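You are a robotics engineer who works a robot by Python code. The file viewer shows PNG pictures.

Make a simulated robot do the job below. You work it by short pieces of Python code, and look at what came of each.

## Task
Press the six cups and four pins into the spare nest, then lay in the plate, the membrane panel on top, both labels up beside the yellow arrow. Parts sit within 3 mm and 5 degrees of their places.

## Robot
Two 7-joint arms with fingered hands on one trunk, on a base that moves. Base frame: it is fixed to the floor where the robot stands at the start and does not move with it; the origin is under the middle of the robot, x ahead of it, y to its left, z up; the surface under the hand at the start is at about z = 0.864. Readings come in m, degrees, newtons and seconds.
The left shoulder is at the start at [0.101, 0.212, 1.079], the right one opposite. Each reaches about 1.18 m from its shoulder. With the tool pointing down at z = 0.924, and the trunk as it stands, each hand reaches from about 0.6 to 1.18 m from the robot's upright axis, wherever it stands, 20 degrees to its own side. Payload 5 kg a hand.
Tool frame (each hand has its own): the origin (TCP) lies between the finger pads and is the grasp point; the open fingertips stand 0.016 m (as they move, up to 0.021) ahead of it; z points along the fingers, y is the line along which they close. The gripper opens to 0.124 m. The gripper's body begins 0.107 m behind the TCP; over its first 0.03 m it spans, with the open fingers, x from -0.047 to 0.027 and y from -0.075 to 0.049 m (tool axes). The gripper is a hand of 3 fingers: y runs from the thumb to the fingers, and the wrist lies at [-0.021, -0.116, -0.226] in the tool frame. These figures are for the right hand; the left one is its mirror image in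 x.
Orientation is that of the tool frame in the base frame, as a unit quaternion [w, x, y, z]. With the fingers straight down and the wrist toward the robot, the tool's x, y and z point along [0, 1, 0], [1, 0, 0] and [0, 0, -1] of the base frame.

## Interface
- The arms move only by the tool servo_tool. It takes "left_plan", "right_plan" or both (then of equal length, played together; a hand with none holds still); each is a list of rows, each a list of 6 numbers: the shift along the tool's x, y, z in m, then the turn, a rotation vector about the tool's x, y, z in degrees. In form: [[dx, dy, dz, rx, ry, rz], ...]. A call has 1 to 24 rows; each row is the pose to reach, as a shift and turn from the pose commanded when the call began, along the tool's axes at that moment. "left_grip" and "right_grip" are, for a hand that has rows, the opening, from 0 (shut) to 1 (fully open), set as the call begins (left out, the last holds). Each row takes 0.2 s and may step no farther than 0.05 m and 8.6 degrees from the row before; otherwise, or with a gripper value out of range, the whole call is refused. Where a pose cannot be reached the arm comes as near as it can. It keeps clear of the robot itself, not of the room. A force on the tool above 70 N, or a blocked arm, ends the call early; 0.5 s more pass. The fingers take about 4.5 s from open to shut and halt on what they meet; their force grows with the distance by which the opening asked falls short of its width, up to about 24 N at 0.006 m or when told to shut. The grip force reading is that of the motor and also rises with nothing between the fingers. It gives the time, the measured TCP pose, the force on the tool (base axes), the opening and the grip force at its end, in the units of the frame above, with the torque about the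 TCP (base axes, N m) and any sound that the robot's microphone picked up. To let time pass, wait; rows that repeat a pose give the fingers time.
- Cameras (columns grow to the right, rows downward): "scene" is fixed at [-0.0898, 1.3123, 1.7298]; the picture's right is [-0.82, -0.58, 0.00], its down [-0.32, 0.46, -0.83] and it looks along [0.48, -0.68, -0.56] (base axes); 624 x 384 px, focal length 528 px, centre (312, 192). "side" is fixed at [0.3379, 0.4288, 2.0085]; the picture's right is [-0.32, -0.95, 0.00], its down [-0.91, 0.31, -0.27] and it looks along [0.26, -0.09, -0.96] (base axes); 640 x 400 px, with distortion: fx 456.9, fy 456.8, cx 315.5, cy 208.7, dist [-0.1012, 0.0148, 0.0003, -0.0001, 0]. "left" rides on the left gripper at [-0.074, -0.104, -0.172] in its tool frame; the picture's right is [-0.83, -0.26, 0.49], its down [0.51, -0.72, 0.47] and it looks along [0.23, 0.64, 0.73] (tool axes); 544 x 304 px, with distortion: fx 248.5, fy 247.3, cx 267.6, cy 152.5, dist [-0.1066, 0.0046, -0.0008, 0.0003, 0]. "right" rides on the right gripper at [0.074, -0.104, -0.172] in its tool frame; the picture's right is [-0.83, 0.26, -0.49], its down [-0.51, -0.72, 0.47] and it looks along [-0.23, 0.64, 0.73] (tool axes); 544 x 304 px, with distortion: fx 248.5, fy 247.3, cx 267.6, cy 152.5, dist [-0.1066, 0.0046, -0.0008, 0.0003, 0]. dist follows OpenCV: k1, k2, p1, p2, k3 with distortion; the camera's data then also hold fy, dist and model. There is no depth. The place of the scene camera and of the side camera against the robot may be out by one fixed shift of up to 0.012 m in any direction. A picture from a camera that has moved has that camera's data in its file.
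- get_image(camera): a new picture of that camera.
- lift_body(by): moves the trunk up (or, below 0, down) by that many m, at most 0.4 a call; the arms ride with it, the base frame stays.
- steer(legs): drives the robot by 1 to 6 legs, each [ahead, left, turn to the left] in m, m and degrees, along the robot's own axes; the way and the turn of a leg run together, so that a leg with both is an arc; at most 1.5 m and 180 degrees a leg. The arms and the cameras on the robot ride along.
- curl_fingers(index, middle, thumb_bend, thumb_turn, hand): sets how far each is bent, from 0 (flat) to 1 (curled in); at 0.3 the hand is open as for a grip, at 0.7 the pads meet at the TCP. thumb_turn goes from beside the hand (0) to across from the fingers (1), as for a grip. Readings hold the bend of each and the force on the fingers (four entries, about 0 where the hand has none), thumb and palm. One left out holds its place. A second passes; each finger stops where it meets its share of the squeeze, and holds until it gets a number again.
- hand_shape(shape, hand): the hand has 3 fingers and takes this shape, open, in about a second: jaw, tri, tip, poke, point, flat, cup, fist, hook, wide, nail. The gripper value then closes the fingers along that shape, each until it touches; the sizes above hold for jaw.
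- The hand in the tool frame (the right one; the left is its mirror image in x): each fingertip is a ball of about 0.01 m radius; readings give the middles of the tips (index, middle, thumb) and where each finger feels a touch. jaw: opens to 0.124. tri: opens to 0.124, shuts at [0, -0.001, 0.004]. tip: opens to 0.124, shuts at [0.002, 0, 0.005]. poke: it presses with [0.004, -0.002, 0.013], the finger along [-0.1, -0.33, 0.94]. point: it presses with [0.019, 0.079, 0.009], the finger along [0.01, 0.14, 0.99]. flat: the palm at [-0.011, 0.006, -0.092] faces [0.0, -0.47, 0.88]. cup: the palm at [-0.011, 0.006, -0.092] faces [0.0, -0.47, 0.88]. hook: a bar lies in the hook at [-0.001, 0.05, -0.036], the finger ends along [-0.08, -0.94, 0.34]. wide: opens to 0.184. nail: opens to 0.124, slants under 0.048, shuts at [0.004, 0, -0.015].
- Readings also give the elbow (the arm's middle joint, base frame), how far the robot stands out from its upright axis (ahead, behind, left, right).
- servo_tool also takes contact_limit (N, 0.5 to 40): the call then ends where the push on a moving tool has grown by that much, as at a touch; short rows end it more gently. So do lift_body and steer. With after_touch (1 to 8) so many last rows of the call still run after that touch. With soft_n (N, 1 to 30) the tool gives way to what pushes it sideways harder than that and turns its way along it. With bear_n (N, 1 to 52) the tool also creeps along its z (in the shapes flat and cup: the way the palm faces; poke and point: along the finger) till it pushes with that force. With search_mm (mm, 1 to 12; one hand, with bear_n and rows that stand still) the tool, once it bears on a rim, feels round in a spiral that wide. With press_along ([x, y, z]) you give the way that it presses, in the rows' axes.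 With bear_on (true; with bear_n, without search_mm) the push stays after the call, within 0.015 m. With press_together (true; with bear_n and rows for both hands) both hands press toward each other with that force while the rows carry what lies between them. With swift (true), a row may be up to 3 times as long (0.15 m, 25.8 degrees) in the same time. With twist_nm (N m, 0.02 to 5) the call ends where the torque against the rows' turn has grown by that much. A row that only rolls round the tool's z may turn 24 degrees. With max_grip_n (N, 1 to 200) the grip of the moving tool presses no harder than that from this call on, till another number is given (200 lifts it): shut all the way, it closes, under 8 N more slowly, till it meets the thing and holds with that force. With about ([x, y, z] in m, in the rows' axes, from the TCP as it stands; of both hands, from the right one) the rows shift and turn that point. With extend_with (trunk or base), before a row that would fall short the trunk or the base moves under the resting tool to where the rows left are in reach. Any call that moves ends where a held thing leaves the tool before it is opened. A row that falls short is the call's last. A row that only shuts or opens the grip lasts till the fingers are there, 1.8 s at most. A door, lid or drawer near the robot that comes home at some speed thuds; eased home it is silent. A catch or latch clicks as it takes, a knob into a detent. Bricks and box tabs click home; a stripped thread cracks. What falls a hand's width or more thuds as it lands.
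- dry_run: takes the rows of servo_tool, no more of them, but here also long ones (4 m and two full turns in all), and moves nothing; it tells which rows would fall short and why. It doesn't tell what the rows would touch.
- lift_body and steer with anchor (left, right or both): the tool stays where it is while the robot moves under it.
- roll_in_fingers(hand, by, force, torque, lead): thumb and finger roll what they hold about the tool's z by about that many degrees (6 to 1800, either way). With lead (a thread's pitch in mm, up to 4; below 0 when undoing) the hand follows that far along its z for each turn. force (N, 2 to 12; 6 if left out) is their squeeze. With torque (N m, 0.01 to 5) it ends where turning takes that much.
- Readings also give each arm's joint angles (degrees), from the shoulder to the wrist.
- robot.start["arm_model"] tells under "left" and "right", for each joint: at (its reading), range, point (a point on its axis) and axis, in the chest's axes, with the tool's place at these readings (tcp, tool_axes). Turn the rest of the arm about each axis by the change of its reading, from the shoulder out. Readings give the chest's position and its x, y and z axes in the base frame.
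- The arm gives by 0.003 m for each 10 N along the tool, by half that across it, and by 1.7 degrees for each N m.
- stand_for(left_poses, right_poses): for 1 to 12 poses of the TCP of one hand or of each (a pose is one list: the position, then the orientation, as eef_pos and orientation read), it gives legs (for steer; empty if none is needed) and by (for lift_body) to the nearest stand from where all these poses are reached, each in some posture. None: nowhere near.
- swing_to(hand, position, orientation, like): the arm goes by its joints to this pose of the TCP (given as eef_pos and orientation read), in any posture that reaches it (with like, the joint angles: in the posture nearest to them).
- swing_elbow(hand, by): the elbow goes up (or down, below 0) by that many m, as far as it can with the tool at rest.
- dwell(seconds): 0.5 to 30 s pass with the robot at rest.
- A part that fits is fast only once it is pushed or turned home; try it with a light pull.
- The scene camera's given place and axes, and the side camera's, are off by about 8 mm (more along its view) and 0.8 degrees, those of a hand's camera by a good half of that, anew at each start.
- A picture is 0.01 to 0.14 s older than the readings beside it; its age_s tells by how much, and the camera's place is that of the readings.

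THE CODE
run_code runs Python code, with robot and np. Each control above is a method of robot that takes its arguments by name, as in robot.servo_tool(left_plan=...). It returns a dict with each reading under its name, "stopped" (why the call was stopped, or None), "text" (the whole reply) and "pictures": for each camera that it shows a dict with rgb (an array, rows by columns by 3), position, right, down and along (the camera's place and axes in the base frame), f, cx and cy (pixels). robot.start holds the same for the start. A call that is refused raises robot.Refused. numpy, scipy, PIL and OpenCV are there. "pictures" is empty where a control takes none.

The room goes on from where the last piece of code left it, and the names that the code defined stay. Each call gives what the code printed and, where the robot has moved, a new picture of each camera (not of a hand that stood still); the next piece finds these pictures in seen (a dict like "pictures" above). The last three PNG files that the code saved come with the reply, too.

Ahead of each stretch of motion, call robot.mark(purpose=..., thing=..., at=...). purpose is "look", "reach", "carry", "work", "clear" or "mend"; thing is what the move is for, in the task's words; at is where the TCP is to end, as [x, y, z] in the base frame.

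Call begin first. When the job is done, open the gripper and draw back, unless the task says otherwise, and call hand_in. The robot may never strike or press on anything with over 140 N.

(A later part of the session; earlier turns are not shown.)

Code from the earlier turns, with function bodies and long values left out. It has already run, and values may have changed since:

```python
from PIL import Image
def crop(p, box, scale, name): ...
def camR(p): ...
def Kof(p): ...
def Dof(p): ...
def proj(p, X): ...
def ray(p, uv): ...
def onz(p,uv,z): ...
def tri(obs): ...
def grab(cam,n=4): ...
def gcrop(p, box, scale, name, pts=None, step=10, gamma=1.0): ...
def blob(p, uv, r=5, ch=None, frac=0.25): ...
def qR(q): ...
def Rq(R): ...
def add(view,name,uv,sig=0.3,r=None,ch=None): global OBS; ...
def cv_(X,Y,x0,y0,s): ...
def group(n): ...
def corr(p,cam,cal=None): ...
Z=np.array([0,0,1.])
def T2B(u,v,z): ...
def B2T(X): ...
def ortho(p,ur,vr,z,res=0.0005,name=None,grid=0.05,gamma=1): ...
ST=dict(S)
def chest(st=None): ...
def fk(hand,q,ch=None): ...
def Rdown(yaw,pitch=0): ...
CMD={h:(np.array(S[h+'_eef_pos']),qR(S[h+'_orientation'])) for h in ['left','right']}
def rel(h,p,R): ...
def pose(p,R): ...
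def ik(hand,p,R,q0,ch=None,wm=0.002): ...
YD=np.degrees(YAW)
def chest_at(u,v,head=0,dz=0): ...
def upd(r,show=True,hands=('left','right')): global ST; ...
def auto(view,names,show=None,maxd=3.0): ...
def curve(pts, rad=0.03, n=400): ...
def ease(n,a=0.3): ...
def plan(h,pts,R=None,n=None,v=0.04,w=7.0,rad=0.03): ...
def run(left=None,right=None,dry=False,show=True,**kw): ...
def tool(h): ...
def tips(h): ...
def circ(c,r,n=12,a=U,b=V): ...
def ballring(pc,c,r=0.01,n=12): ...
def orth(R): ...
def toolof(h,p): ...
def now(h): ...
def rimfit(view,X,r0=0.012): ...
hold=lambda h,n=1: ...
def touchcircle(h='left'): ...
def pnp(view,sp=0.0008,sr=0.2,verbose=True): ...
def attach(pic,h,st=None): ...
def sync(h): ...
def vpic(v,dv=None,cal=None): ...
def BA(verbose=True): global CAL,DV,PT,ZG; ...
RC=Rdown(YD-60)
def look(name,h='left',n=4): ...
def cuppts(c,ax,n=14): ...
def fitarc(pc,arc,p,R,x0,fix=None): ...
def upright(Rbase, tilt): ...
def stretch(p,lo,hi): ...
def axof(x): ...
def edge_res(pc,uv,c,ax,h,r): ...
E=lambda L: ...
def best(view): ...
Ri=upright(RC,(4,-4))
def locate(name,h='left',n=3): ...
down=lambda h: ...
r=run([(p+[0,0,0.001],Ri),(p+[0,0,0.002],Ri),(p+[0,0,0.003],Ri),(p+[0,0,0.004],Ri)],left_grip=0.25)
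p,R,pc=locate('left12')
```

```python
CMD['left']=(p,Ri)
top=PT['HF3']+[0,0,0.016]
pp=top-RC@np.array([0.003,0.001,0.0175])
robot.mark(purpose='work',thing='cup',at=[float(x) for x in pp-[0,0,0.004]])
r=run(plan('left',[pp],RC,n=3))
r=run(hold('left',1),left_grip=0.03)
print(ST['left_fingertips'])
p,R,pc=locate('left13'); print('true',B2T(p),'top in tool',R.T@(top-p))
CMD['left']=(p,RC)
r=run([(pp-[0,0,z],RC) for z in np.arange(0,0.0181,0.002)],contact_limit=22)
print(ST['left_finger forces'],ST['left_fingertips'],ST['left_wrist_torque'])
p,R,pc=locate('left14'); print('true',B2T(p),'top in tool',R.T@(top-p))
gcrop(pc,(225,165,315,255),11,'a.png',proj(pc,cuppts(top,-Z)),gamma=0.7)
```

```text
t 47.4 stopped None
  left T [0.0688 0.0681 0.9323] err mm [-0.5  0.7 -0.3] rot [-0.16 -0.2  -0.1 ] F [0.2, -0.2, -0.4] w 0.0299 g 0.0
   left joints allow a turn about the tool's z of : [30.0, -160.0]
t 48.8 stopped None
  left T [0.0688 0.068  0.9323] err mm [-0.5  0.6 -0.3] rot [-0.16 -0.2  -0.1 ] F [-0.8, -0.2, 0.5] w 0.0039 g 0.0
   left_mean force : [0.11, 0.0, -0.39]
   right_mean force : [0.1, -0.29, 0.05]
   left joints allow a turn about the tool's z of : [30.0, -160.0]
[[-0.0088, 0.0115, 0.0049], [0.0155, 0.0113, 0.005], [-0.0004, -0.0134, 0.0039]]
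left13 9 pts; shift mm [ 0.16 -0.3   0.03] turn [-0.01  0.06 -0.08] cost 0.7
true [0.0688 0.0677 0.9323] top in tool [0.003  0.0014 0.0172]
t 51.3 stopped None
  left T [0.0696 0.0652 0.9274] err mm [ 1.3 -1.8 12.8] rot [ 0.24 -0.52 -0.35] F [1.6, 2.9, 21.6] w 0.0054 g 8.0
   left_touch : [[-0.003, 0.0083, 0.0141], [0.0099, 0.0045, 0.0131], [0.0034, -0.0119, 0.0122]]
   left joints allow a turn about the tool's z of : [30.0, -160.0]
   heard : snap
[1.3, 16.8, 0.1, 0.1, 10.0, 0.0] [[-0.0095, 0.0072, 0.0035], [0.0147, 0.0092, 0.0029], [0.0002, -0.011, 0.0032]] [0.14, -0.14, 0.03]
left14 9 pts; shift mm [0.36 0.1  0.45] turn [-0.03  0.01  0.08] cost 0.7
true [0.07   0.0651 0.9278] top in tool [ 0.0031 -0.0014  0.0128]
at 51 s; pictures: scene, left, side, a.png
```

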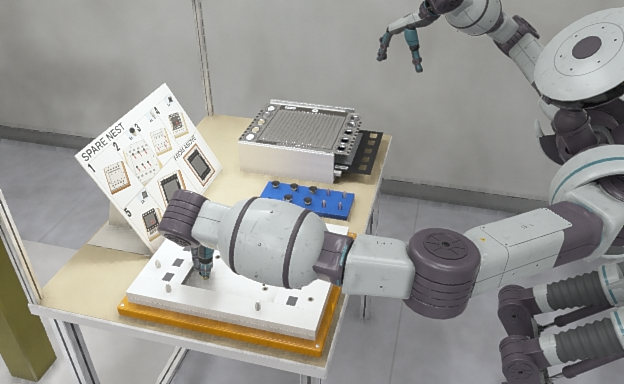

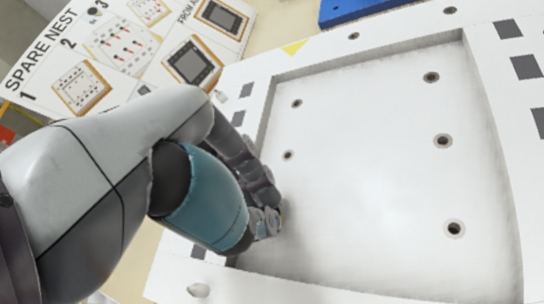

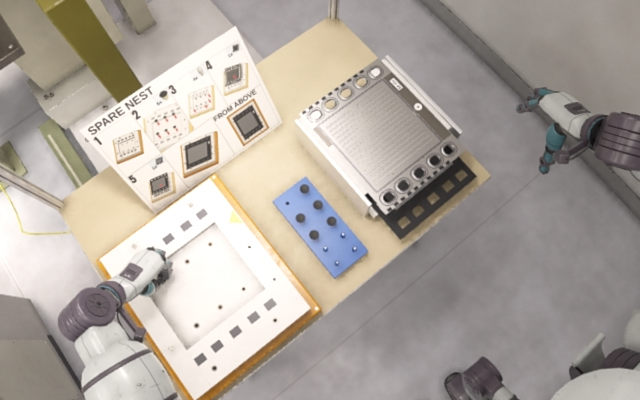

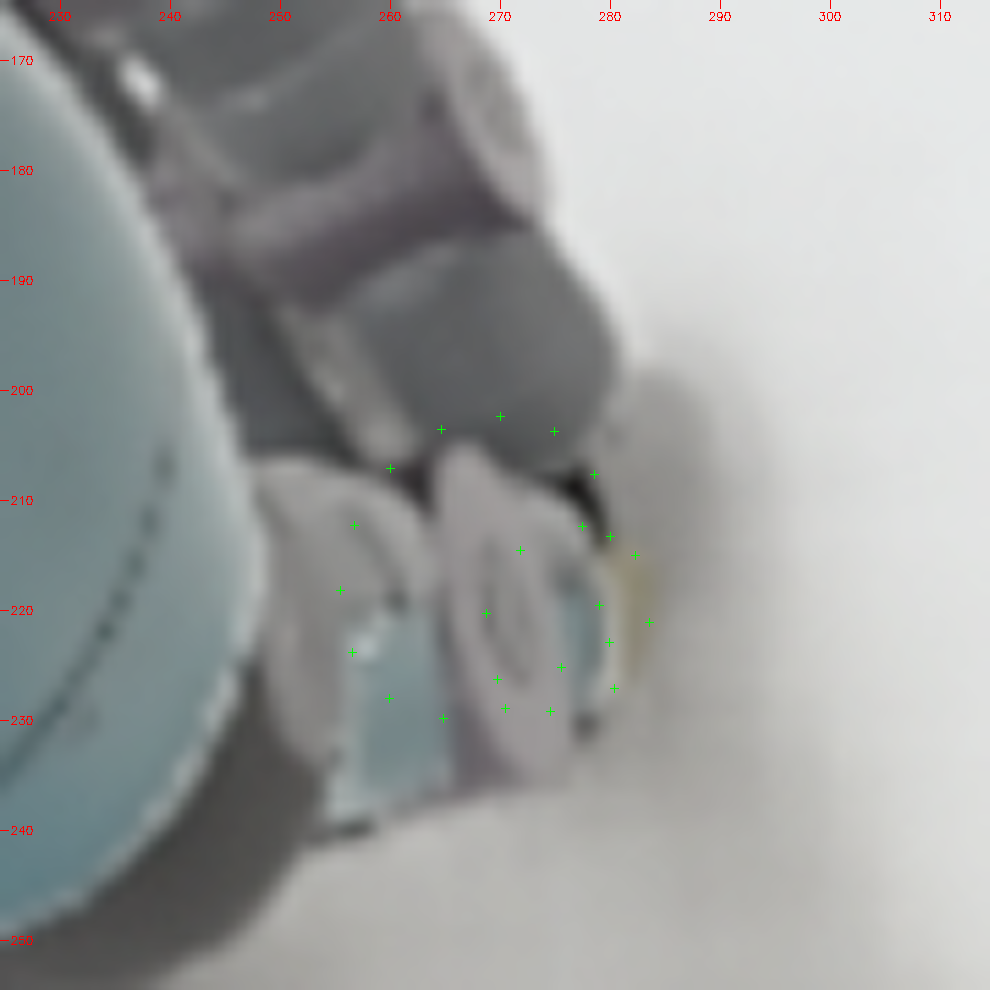

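```python
robot.mark(purpose='work',thing='cup',at=[float(x) for x in top])
r=run([(pp-[0,0,0.007],RC),(pp,RC)],show=False)
gp=top-RC@np.array([0.002,0.0005,0.004])
r=run([(pp,RC)]*4+plan('left',[gp],RC,n=3),left_grip=0.25)
p,R,pc=locate('left15'); print('true',B2T(p),'top in tool',R.T@(top-p))
gcrop(pc,(225,165,315,255),11,'a.png',proj(pc,circ(top,0.012,12)),gamma=0.7)
r=run(hold('left',1),left_grip=0,max_grip_n=12)
print(ST['left_finger forces'],ST['left_fingertips'],touchcircle())
r=run([(gp+[0,0,z],RC) for z in (0.0015,0.003,0.0045,0.0045,0.0045)],contact_limit=6)
print(ST['left_finger forces'],ST['left_fingertips'])
p,R,pc=locate('left16'); print('true',B2T(p),'top in tool',R.T@(top-p))
gcrop(pc,(225,165,315,255),11,'b.png',proj(pc,circ(top,0.012,12)),gamma=0.7)
```

```text
t 54.5 stopped None
  left T [0.0703 0.0666 0.921 ] err mm [ 0.4 -0.7  1.9] rot [-0.25  0.26 -0.35] F [0.0, 0.3, 1.6] w 0.0316 g 0.1
   left_touch : [None, [0.0213, 0.0365, 0.0057], None]
   left joints allow a turn about the tool's z of : [30.0, -160.0]
left15 8 pts; shift mm [-0.33  0.07 -0.77] turn [ 0.04 -0.05  0.03] cost 0.6
true [0.07   0.0668 0.9202] top in tool [0.0024 0.0001 0.0051]
t 56.0 stopped None
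  left T [0.0692 0.0658 0.9196] err mm [-0.3 -1.8  0.5] rot [-0.25  0.26 -0.35] F [1.3, -1.7, -0.2] w 0.0181 g 8.3
   left_mean force : [0.52, -0.77, 0.52]
   left_touch : [[-0.0048, 0.0094, 0.0048], [0.011, 0.0089, 0.0051], [0.001, -0.0128, 0.0044]]
   right_mean force : [0.05, -0.17, -0.07]
   left joints allow a turn about the tool's z of : [30.0, -160.0]
[4.5, 2.8, 0.0, 0.0, 6.2, 0.0] [[-0.009, 0.0162, 0.0051], [0.016, 0.0139, 0.0048], [0.0001, -0.0224, 0.0027]] (array([ 0.0028, -0.0005,  0.0048]), np.float64(0.012456817648968438))
t 57.5 stopped None
  left T [0.0695 0.0657 0.9279] err mm [-0.  -1.8  4.3] rot [-0.1  -0.05 -0.25] F [1.2, -1.1, 3.5] w 0.0109 g 11.1
   left_mean force : [1.97, -1.47, 2.55]
   left_touch : [[-0.0051, 0.0085, 0.0126], [0.0107, 0.0061, 0.013], [0.0027, -0.0121, 0.0119]]
   right_mean force : [-0.16, -0.05, 0.02]
   left joints allow a turn about the tool's z of : [30.0, -160.0]
[1.6, 3.1, 0.0, 0.0, 1.6, 0.0] [[-0.0073, 0.0096, 0.0029], [0.0151, 0.0105, 0.0036], [-0.0011, -0.0115, 0.0015]]
left16 9 pts; shift mm [-0.02  0.71 -1.22] turn [ 0.04 -0.02 -0.  ] cost 0.6
true [0.0697 0.0664 0.9267] top in tool [ 0.0028 -0.0002  0.0116]
at 58 s; pictures: scene, left, side, a.png, b.png
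```

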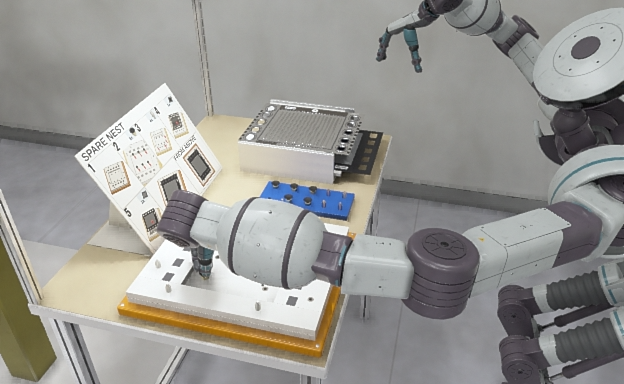

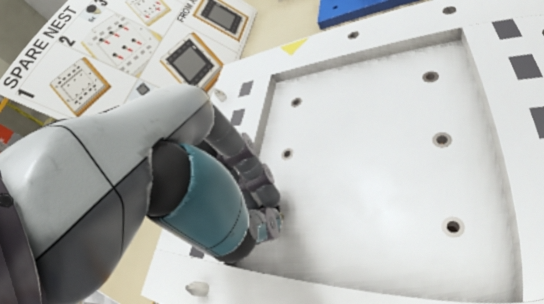

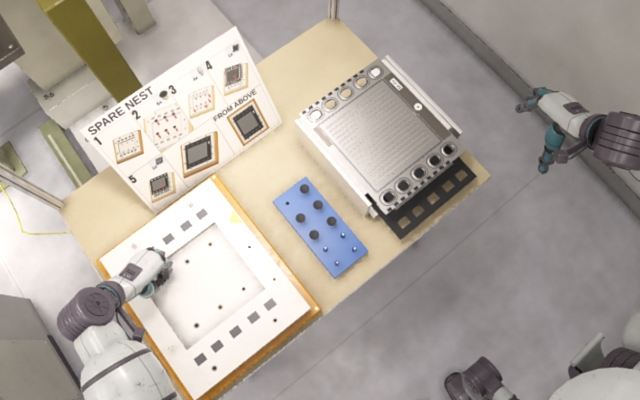

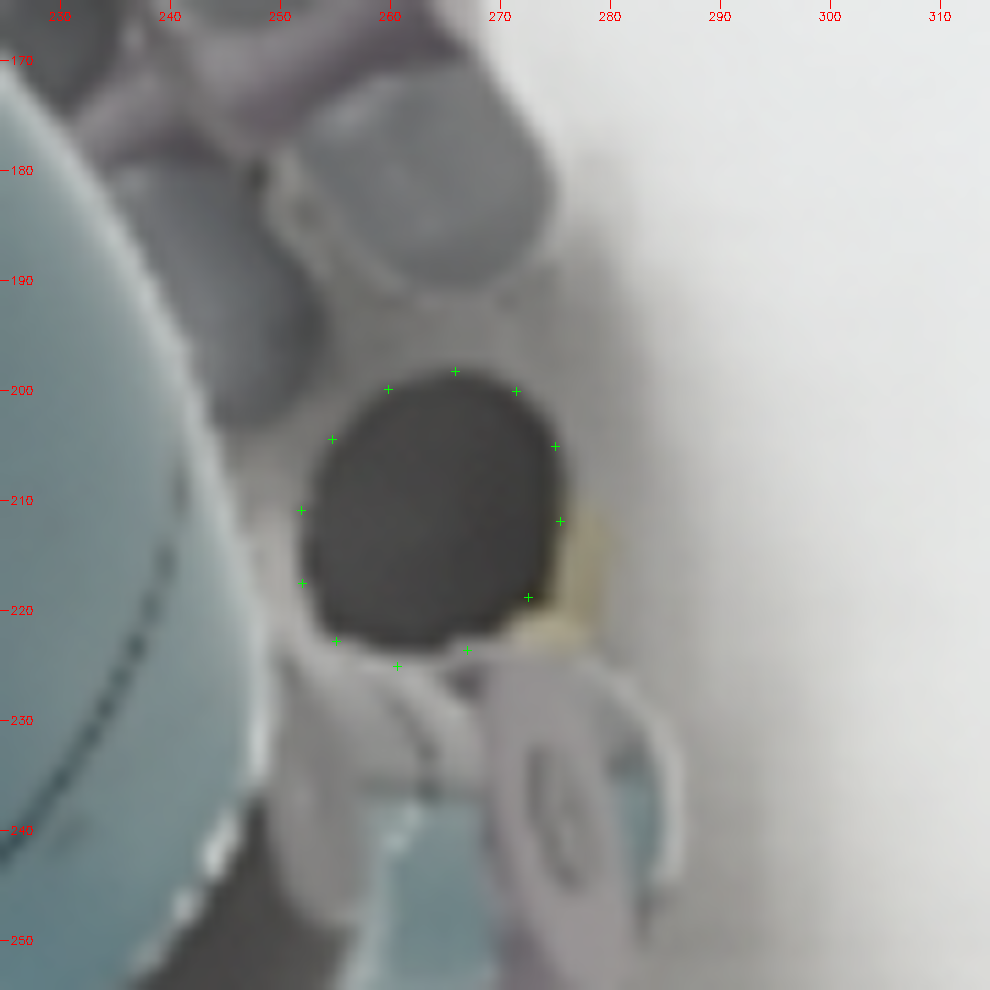

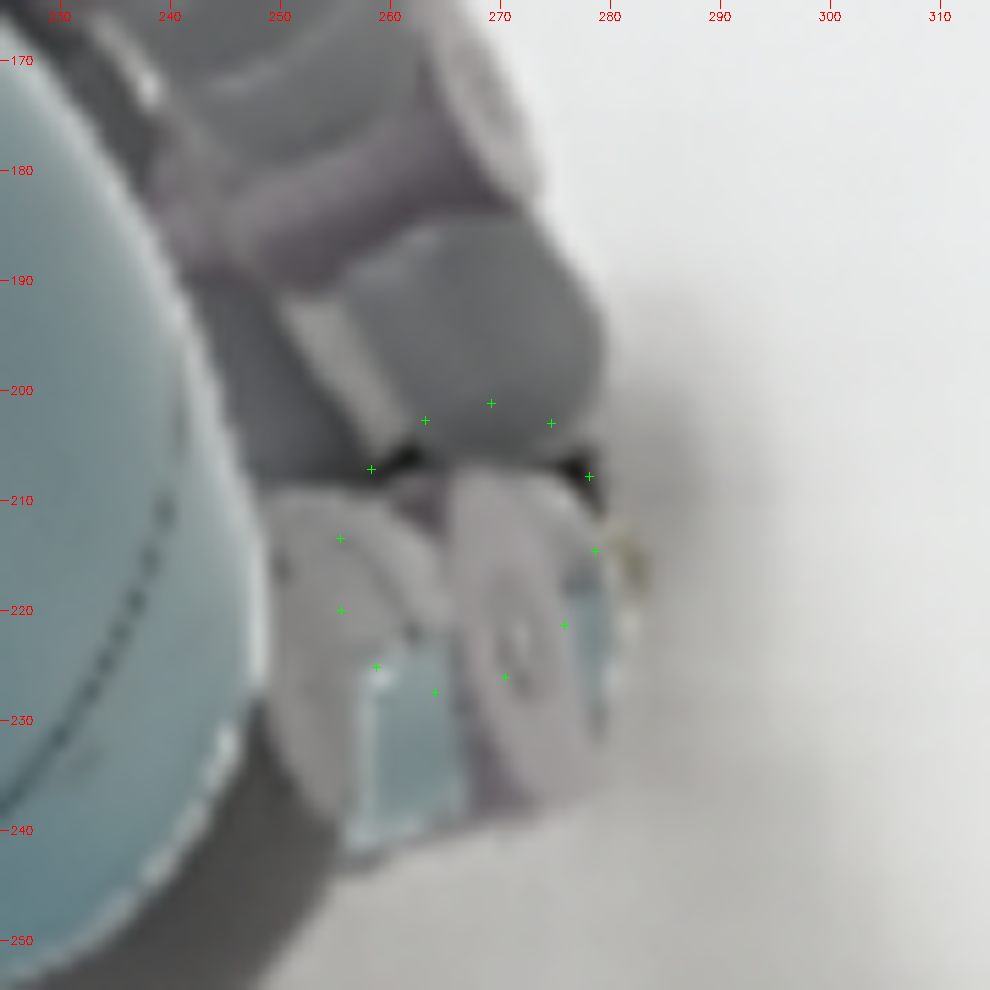

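```python
RC=Rdown(YD-70); CO=np.array([0.003,0.0015,0])
def attop(top,z,R=None):
    R=RC if R is None else R
    return top-R@(CO+[0,0,z])
CMD['left']=(p-[0,0,0.002],CMD['left'][1])
robot.mark(purpose='work',thing='cup',at=[float(x) for x in attop(top,0.001)])
r=run(plan('left',[attop(top,0.016)],RC,n=3)+[(attop(top,0.016),RC)],left_grip=0.22)
p,R,pc=locate('left17'); print('top in tool',R.T@(top-p)); CMD['left']=(p,RC)
r=run(plan('left',[attop(top,0.0012)],RC,n=3))
p,R,pc=locate('left18'); print('top in tool',R.T@(top-p))
r=run(hold('left',1),left_grip=0,max_grip_n=12)
print(ST['left_finger forces'],ST['left_fingertips'])
p0=CMD['left'][0]
r=run([(p0+[0,0,z],RC) for z in (0.0015,0.003,0.003,0.003)])
print(ST['left_finger forces'],ST['left_fingertips'])
p,R,pc=locate('left19'); print('true',B2T(p),'top in tool',R.T@(top-p))
gcrop(pc,(225,165,315,255),11,'b.png',proj(pc,circ(top,0.012,12)),gamma=0.7)
```

```text
t 58.5 stopped None
  left T [0.0677 0.0687 0.9303] err mm [-1.1  0.  -0.8] rot [ 0.23 -0.28 -0.17] F [-0.4, 0.5, 0.5] w 0.0246 g 0.0
   left joints allow a turn about the tool's z of : [20.0, -180.0]
left17 9 pts; shift mm [0.86 0.52 0.43] turn [-0.02  0.01 -0.02] cost 0.5
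top in tool [0.0028 0.0021 0.0156]
t 59.4 stopped None
  left T [0.0698 0.069  0.9168] err mm [0.7 1.  0.5] rot [ 0.25 -0.03 -0.17] F [0.3, 0.4, -0.4] w 0.025 g 0.1
   left joints allow a turn about the tool's z of : [20.0, -170.0]
left18 8 pts; shift mm [-0.02  0.11 -0.02] turn [ 0.   -0.02 -0.01] cost 0.2
top in tool [0.0018 0.0019 0.0017]
t 60.7 stopped None
  left T [0.0689 0.0687 0.9159] err mm [-0.   0.4 -0.4] rot [ 0.25 -0.03 -0.17] F [-1.3, 0.9, 0.3] w 0.0149 g 8.7
   left_mean force : [-0.31, 0.1, 0.08]
   left_touch : [[-0.0087, 0.0151, 0.0059], [0.01, 0.0116, 0.0015], [0.0015, -0.0092, 0.0013]]
   right_mean force : [-0.14, 0.0, 0.07]
   left joints allow a turn about the tool's z of : [20.0, -170.0]
[7.2, 2.3, 0.0, 0.1, 8.3, 0.0] [[-0.0085, 0.0179, 0.0051], [0.0161, 0.0162, 0.0055], [-0.0003, -0.0174, 0.0036]]
t 62.1 stopped None
  left T [0.0697 0.069  0.92  ] err mm [0.7 0.9 0.7] rot [ 0.25 -0.03 -0.17] F [-1.7, 0.5, 0.4] w 0.0149 g 11.9
   left_mean force : [-0.43, 1.6, -2.16]
   left_touch : [[-0.005, 0.0132, 0.0], [0.0098, 0.0101, -0.0004], [0.0012, -0.0102, -0.0004]]
   right_mean force : [-0.32, 0.17, -0.12]
   left joints allow a turn about the tool's z of : [20.0, -170.0]
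   heard : pop
[6.2, 3.8, 0.0, 0.0, 9.5, 0.0] [[-0.0091, 0.016, 0.0057], [0.0155, 0.0148, 0.0042], [0.0005, -0.0176, 0.003]]
left19 8 pts; shift mm [-0.39  0.48 -0.19] turn [ 0.02 -0.02 -0.  ] cost 0.3
true [0.0695 0.0695 0.9198] top in tool [0.0019 0.0024 0.0047]
at 62 s; pictures: scene, left, side, b.png
```

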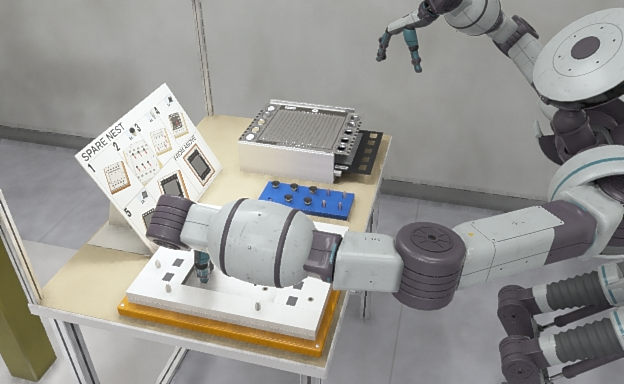

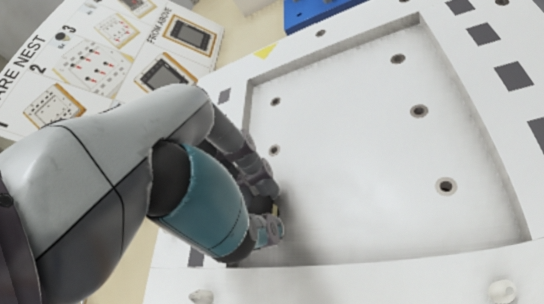

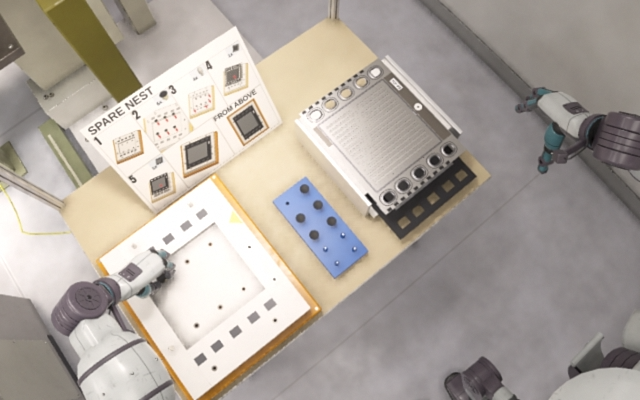

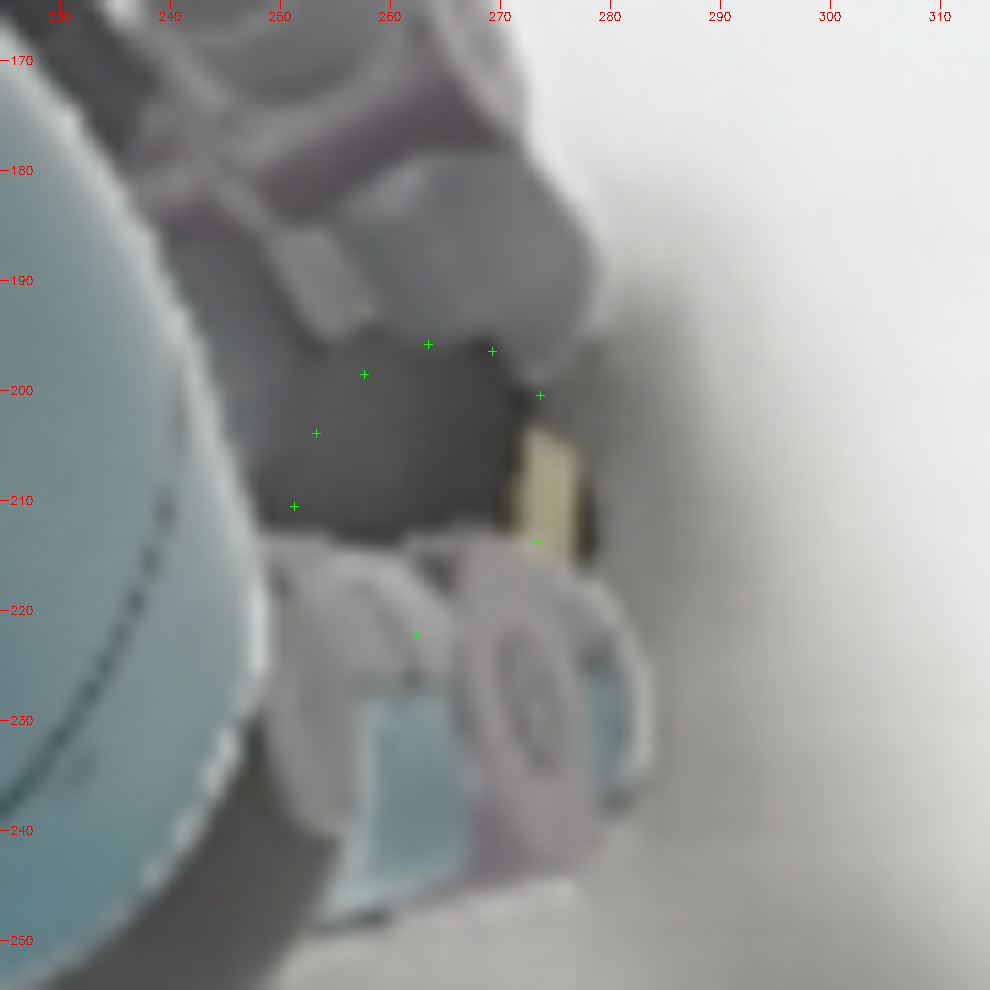

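```python
CMD['left']=(p,RC)
robot.mark(purpose='work',thing='cup',at=[float(x) for x in attop(top,0.001)])
r=run(plan('left',[p+[0,0,0.014]],RC,n=4))
print(ST['left_finger forces'],ST['left_fingertips'],touchcircle())
p,R,pc=locate('left20'); print('true',B2T(p),'top in tool',R.T@(top-p))
gcrop(pc,(225,165,315,255),11,'a.png',proj(pc,circ(top,0.012,12)),gamma=0.7)
```

```text
t 63.3 stopped None
  left T [0.0694 0.0689 0.9342] err mm [ 0.1 -0.7  0.4] rot [ 0.25 -0.03 -0.17] F [-0.5, 0.7, -0.3] w 0.0131 g 11.8
   left_touch : [[-0.0036, 0.011, -0.0016], [0.0099, 0.0106, 0.0006], [-0.0003, -0.0073, -0.0014]]
   left joints allow a turn about the tool's z of : [20.0, -170.0]
[5.8, 2.5, 0.0, 0.1, 7.4, 0.0] [[-0.0091, 0.013, 0.0036], [0.0139, 0.0142, 0.0042], [-0.0015, -0.0138, 0.0031]] (array([ 0.0029,  0.0027, -0.0008]), np.float64(0.010528084192133465))
left20 10 pts; shift mm [ 0.23  0.29 -0.9 ] turn [ 0.01 -0.02 -0.02] cost 0.5
true [0.0697 0.0691 0.9333] top in tool [0.0018 0.0019 0.0182]
at 63 s; pictures: scene, left, side, a.png
```

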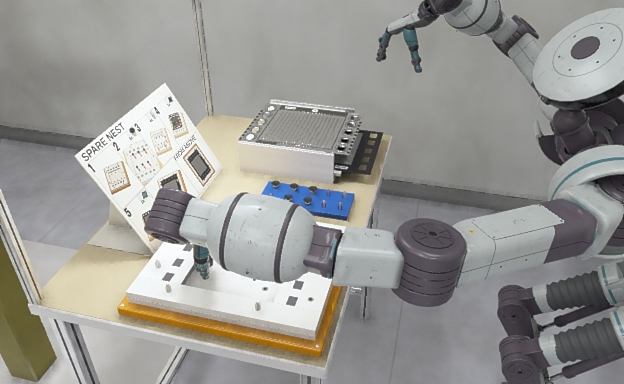

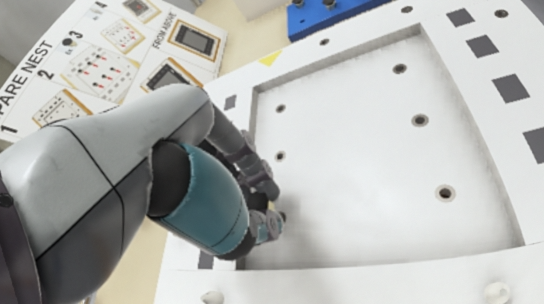

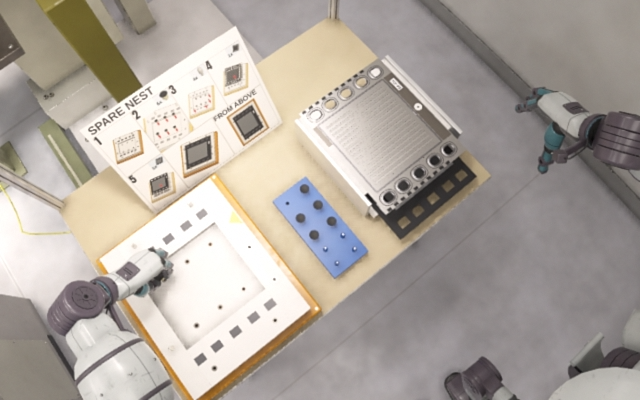

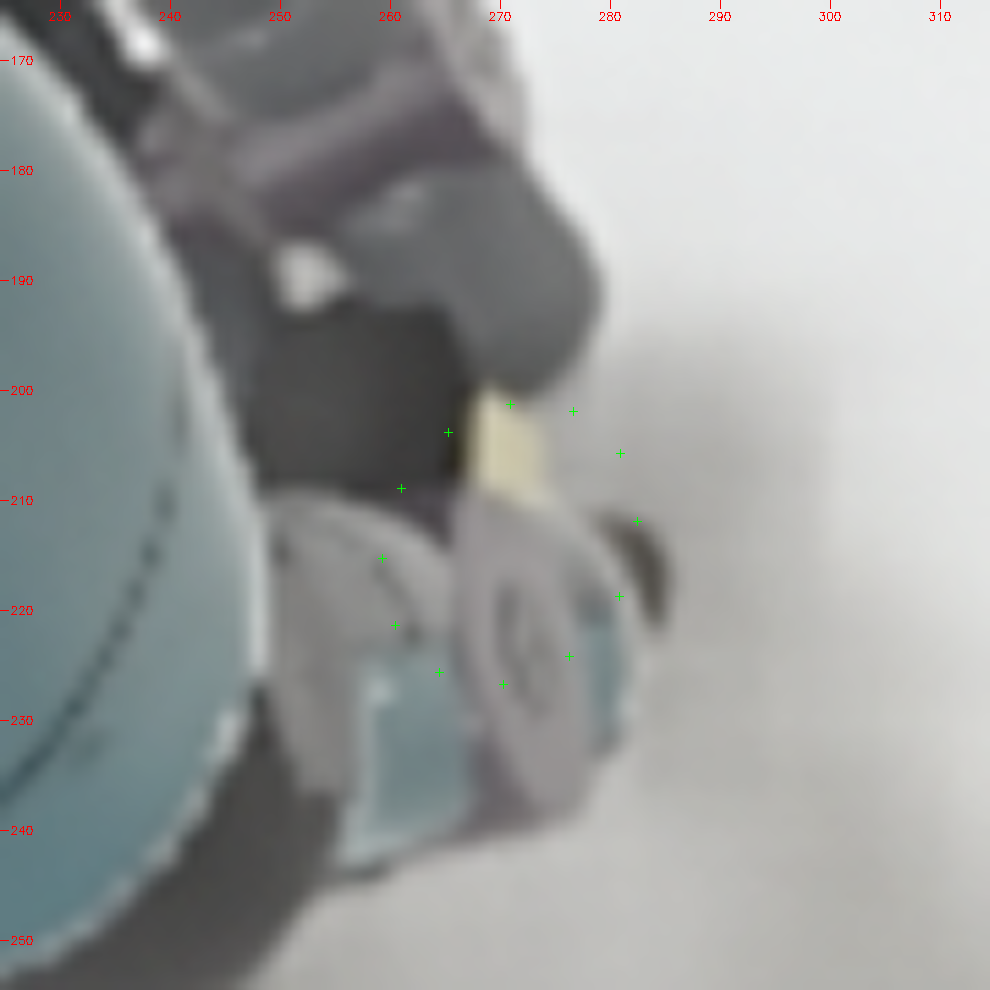

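```python
CMD['left']=(p,RC)
CI=np.array([0.0022,0.002,0])
def attop(top,z,R=None,co=None):
    R=RC if R is None else R; co=CO if co is None else co
    return top-R@(co+[0,0,z])
r=run([(attop(top,z,co=CI),RC) for z in (0.015,0.010,0.006,0.0035,0.002,0.001,0.0)],contact_limit=3)
print(ST['left_finger forces'],ST['left_wrist_torque'])
p,R,pc=locate('left21'); print('top in tool',R.T@(top-p))
a=gcrop(pc,(235,180,295,240),11,None,proj(pc,circ(top,0.012,12)),gamma=0.7)
if (R.T@(top-p))[2]<0.0012:
    CMD['left']=(p,RC)
    r=run([(attop(top,z),RC) for z in (0.0005,0.001,0.001,0.002)],left_grip=0.235)
    p,R,pc=locate('left22'); print('top in tool',R.T@(top-p))
b=gcrop(pc,(235,180,295,240),11,None,proj(pc,circ(top,0.012,12)),gamma=0.7)
Image.fromarray(np.hstack([a,b])).save('a.png')
```

```text
t 65.5 stopped stopped in row 7 (left hand): the force on the tool changed by as much as was asked; the commanded pose now lies on the row's line, as far along as the tool got
  left T [0.0681 0.0677 0.9158] err mm [-0.7 -1.7  0.7] rot [ 0.25 -0.03 -0.17] F [0.8, 0.8, -0.9] w 0.013 g 11.8
   left_touch : [[-0.0039, 0.0114, -0.0003], [0.0091, 0.0095, 0.0006], [0.0015, -0.0065, -0.0012]]
   left joints allow a turn about the tool's z of : [20.0, -170.0]
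   stopped in row 7 (left hand) : the force on the tool changed by as much as was asked; the commanded pose now lies on the row's line, as far along as the tool got
[6.9, 3.3, 0.1, 0.0, 8.9, 0.1] [-0.01, 0.02, -0.04]
left21 8 pts; shift mm [0.44 1.62 0.58] turn [-0.   -0.01  0.  ] cost 0.6
top in tool [0.0025 0.0021 0.0013]
at 65 s; pictures: scene, left, side, a.png
```

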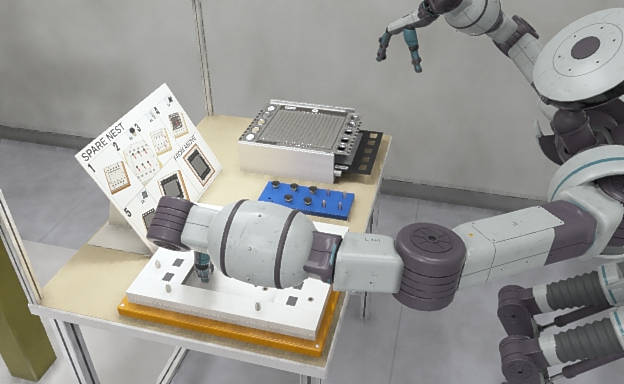

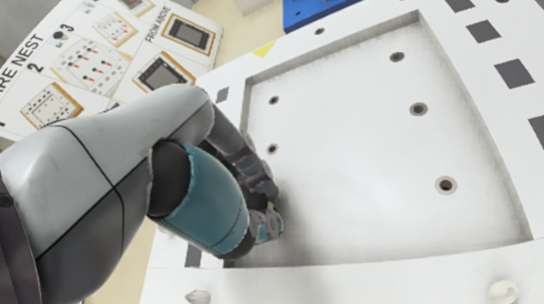

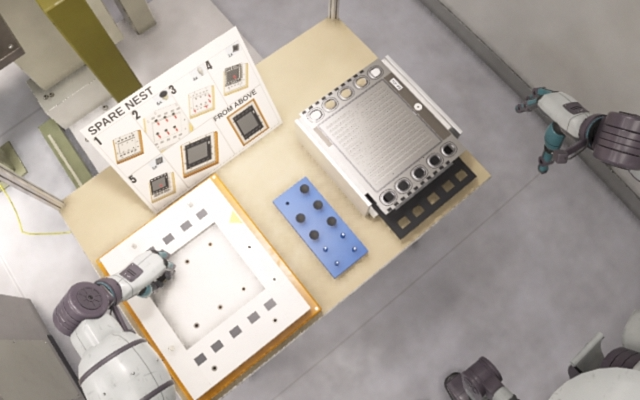

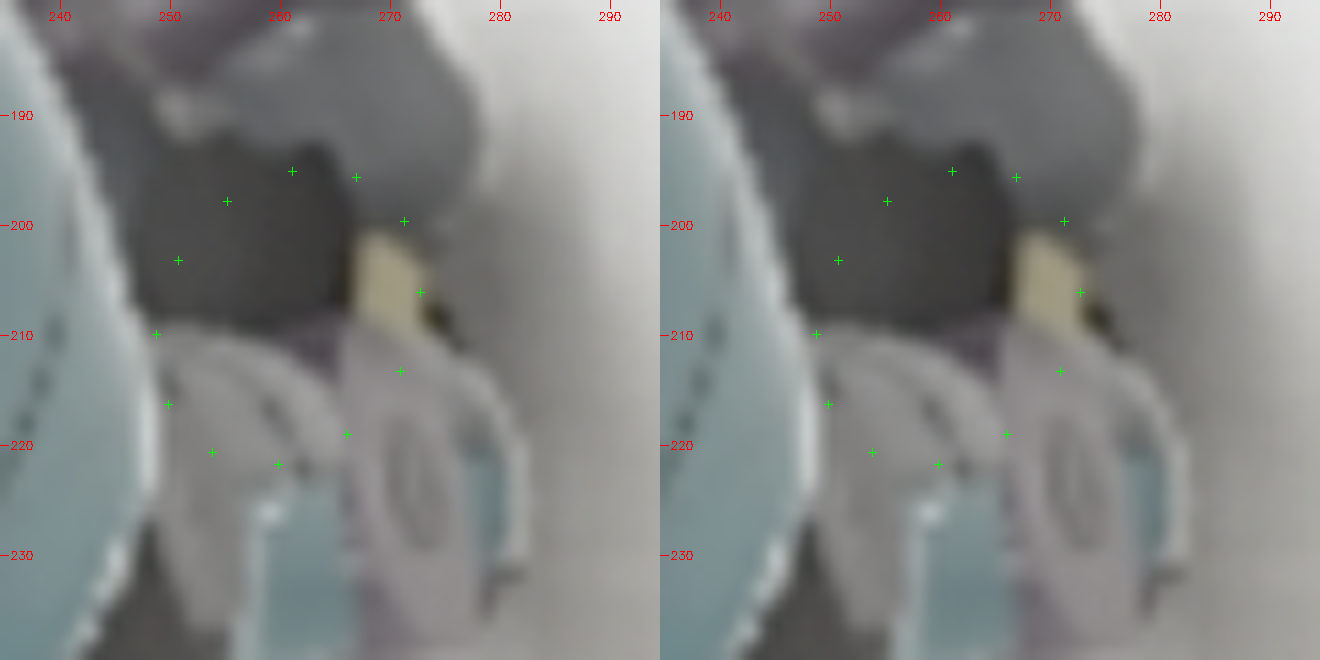

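```python
CMD['left']=(p,RC)
r=run([(p+[0,0,z],RC) for z in (0,0,0,0.001)],left_grip=0.235)
p,R,pc=locate('left22'); print('top in tool',R.T@(top-p))
b=gcrop(pc,(235,180,295,240),11,'a.png',proj(pc,circ(top,0.012,12)),gamma=0.7)
```

```text
t 67.5 stopped None
  left T [0.0703 0.0667 0.9188] err mm [ 2.  -1.8  1.4] rot [ 0.25 -0.03 -0.17] F [0.3, 0.0, 0.6] w 0.0279 g 0.2
   left joints allow a turn about the tool's z of : [20.0, -170.0]
left22 7 pts; shift mm [-1.18  0.76 -0.93] turn [-0.   -0.01 -0.02] cost 0.6
top in tool [0.0025 0.0008 0.0028]
at 67 s; pictures: scene, left, side, a.png
```

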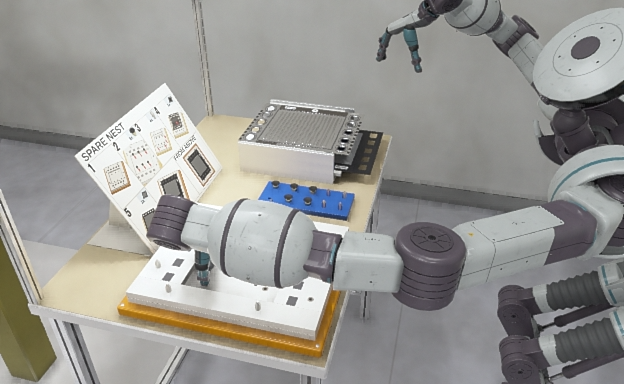

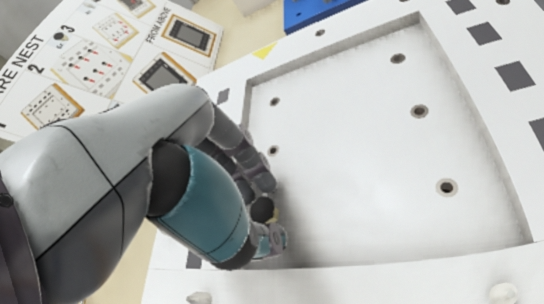

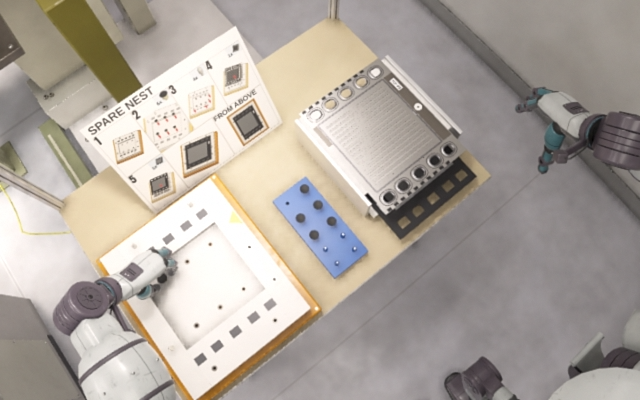

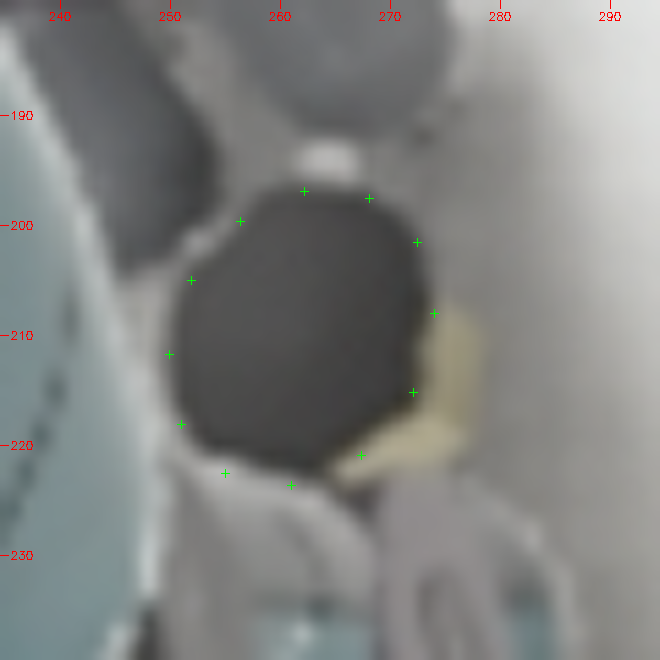

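```python
CMD['left']=(p,RC); CP=np.array([0.0015,0.0015,0])
pp=attop(top,0.018,co=CP)
robot.mark(purpose='work',thing='cup',at=[float(x) for x in pp-[0,0,0.005]])
r=run(plan('left',[pp],RC,n=2),show=False)
r=run(hold('left',4)+[(pp-[0,0,z],RC) for z in (0.003,0.006,0.009,0.011)],left_grip=0.03)
print(ST['left_finger forces'])
r=run([(pp-[0,0,z],RC) for z in (0.015,0.019,0.022,0.022)])
print(ST['left_finger forces'],ST['left_fingertips'],ST['left_wrist_torque'])
p,R,pc=locate('left23'); print('top in tool',R.T@(top-p))
```

```text
t 71.1 stopped None
  left T [0.0695 0.068  0.931 ] err mm [-0.4 -1.1  8.9] rot [-0.31 -0.48 -0.02] F [2.3, 1.8, 13.1] w 0.0026 g 0.1
   left_touch : [[-0.0027, 0.0105, 0.0146], [0.0103, 0.0073, 0.0151], None]
   left joints allow a turn about the tool's z of : [20.0, -170.0]
   heard : snap
[10.6, 3.0, 0.1, 0.0, 0.1, 0.1]
t 72.4 stopped None
  left T [0.0693 0.0669 0.9281] err mm [-0.2 -2.2 17. ] rot [-0.55 -1.18  0.09] F [2.3, 2.4, 29.3] w 0.0037 g 0.1
   left_touch : [[-0.0035, 0.0098, 0.0156], [0.0097, 0.0068, 0.015], None]
   left joints allow a turn about the tool's z of : [20.0, -170.0]
[22.5, 7.0, 0.0, 0.0, 0.1, 0.1] [[-0.0076, 0.0088, 0.0038], [0.0156, 0.0119, 0.0035], [0.0, -0.013, 0.004]] [-0.18, -0.26, 0.06]
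left23 9 pts; shift mm [-0.09  0.98  1.04] turn [ 0.03  0.04 -0.  ] cost 0.7
top in tool [0.0023 0.0005 0.0141]
at 72 s; pictures: scene, left, side
```

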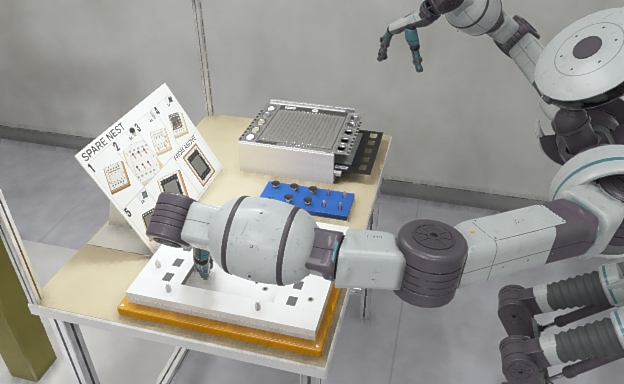

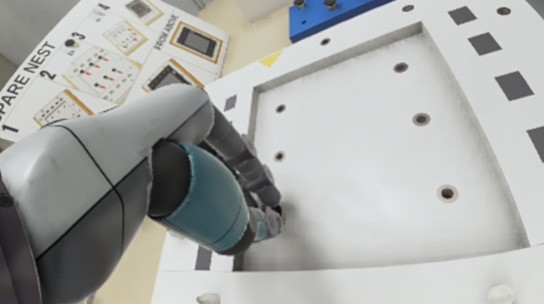

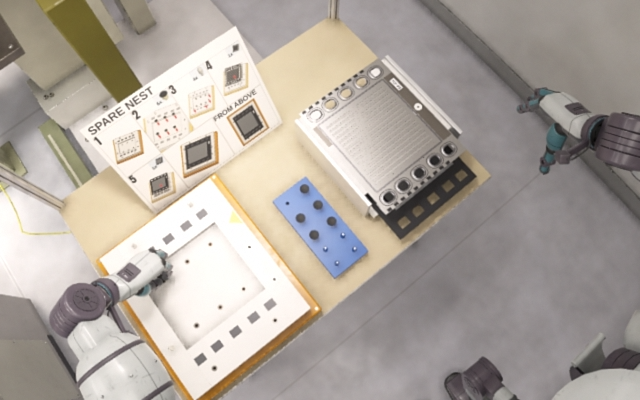

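```python
NV=[30]
def loc(h='left'):
    NV[0]+=1; return locate('%s%d'%(h,NV[0]),h,2)
robot.mark(purpose='work',thing='cup',at=[float(x) for x in attop(top,0.002)])
r=run([(pp-[0,0,0.010],RC),(pp,RC)],show=False)
r=run([(attop(top,0.018),RC)]*3+[(attop(top,z),RC) for z in (0.014,0.007,0.002)],left_grip=0.22)
p,R,pc=loc(); print('top in tool',R.T@(top-p))
a=gcrop(pc,(235,180,295,240),11,None,proj(pc,circ(top,0.012,12)),gamma=0.7)
r=run(hold('left',1),left_grip=0,max_grip_n=12); print(ST['left_finger forces'])
p0=CMD['left'][0]
for z in (0.0012,0.0025):
    r=run([(p0+[0,0,z],RC)]*3); print(ST['left_finger forces'])
    if 'heard' in r: break
p,R,pc=loc(); print('top in tool',R.T@(top-p))
b=gcrop(pc,(235,180,295,240),11,None,proj(pc,circ(top,0.012,12)),gamma=0.7)
Image.fromarray(np.hstack([a,b])).save('a.png')
```

```text
t 74.9 stopped None
  left T [0.0672 0.069  0.9182] err mm [-1.7  0.1  1.1] rot [-0.11 -0.04 -0.17] F [-0.4, -0.4, 0.4] w 0.0277 g 0.0
   left joints allow a turn about the tool's z of : [20.0, -170.0]
left31 8 pts; shift mm [ 1.11  0.72 -0.98] turn [0.01 0.05 0.06] cost 0.8
top in tool [0.0029 0.0025 0.0021]
t 76.2 stopped None
  left T [0.0679 0.0696 0.9166] err mm [-1.2  0.9 -0.5] rot [-0.11 -0.04 -0.17] F [-0.4, 0.0, -0.6] w 0.0183 g 8.4
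   left_mean force : [0.12, -0.04, -0.08]
   left_touch : [[-0.0044, 0.0135, 0.0019], [0.0104, 0.0122, 0.0021], [-0.0006, -0.01, 0.002]]
   right_mean force : [-0.02, -0.15, 0.16]
   left joints allow a turn about the tool's z of : [20.0, -170.0]
[3.9, 2.1, 0.0, 0.1, 7.0, 0.1]
t 77.3 stopped None
  left T [0.0681 0.0694 0.917 ] err mm [-1.   0.8 -1.3] rot [-0.11 -0.04 -0.17] F [-2.1, -1.1, -1.6] w 0.0176 g 12.2
   left_mean force : [-0.74, -0.38, -1.93]
   left_touch : [[-0.0052, 0.0128, 0.003], [0.0092, 0.0123, 0.0033], [-0.0006, -0.0104, 0.0029]]
   right_mean force : [0.12, -0.53, -0.18]
   left joints allow a turn about the tool's z of : [20.0, -170.0]
[6.2, 2.5, 0.0, 0.0, 8.1, 0.0]
t 78.1 stopped None
  left T [0.068  0.0699 0.9175] err mm [-1.3  1.2 -2.1] rot [-0.15  0.07 -0.17] F [-1.7, -0.5, -4.2] w 0.0175 g 11.7
   left_mean force : [-2.37, -0.05, -4.19]
   left_touch : [[-0.005, 0.0134, 0.0029], [0.0103, 0.0125, 0.0029], [-0.0008, -0.0102, 0.0023]]
   right_mean force : [0.09, 0.13, 0.25]
   left joints allow a turn about the tool's z of : [20.0, -170.0]
[6.3, 2.6, 0.1, 0.0, 10.3, 0.0]
left32 8 pts; shift mm [ 0.61  0.23 -0.23] turn [0.01 0.06 0.04] cost 0.4
top in tool [0.0026 0.003  0.0021]
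at 78 s; pictures: scene, left, side, a.png
```

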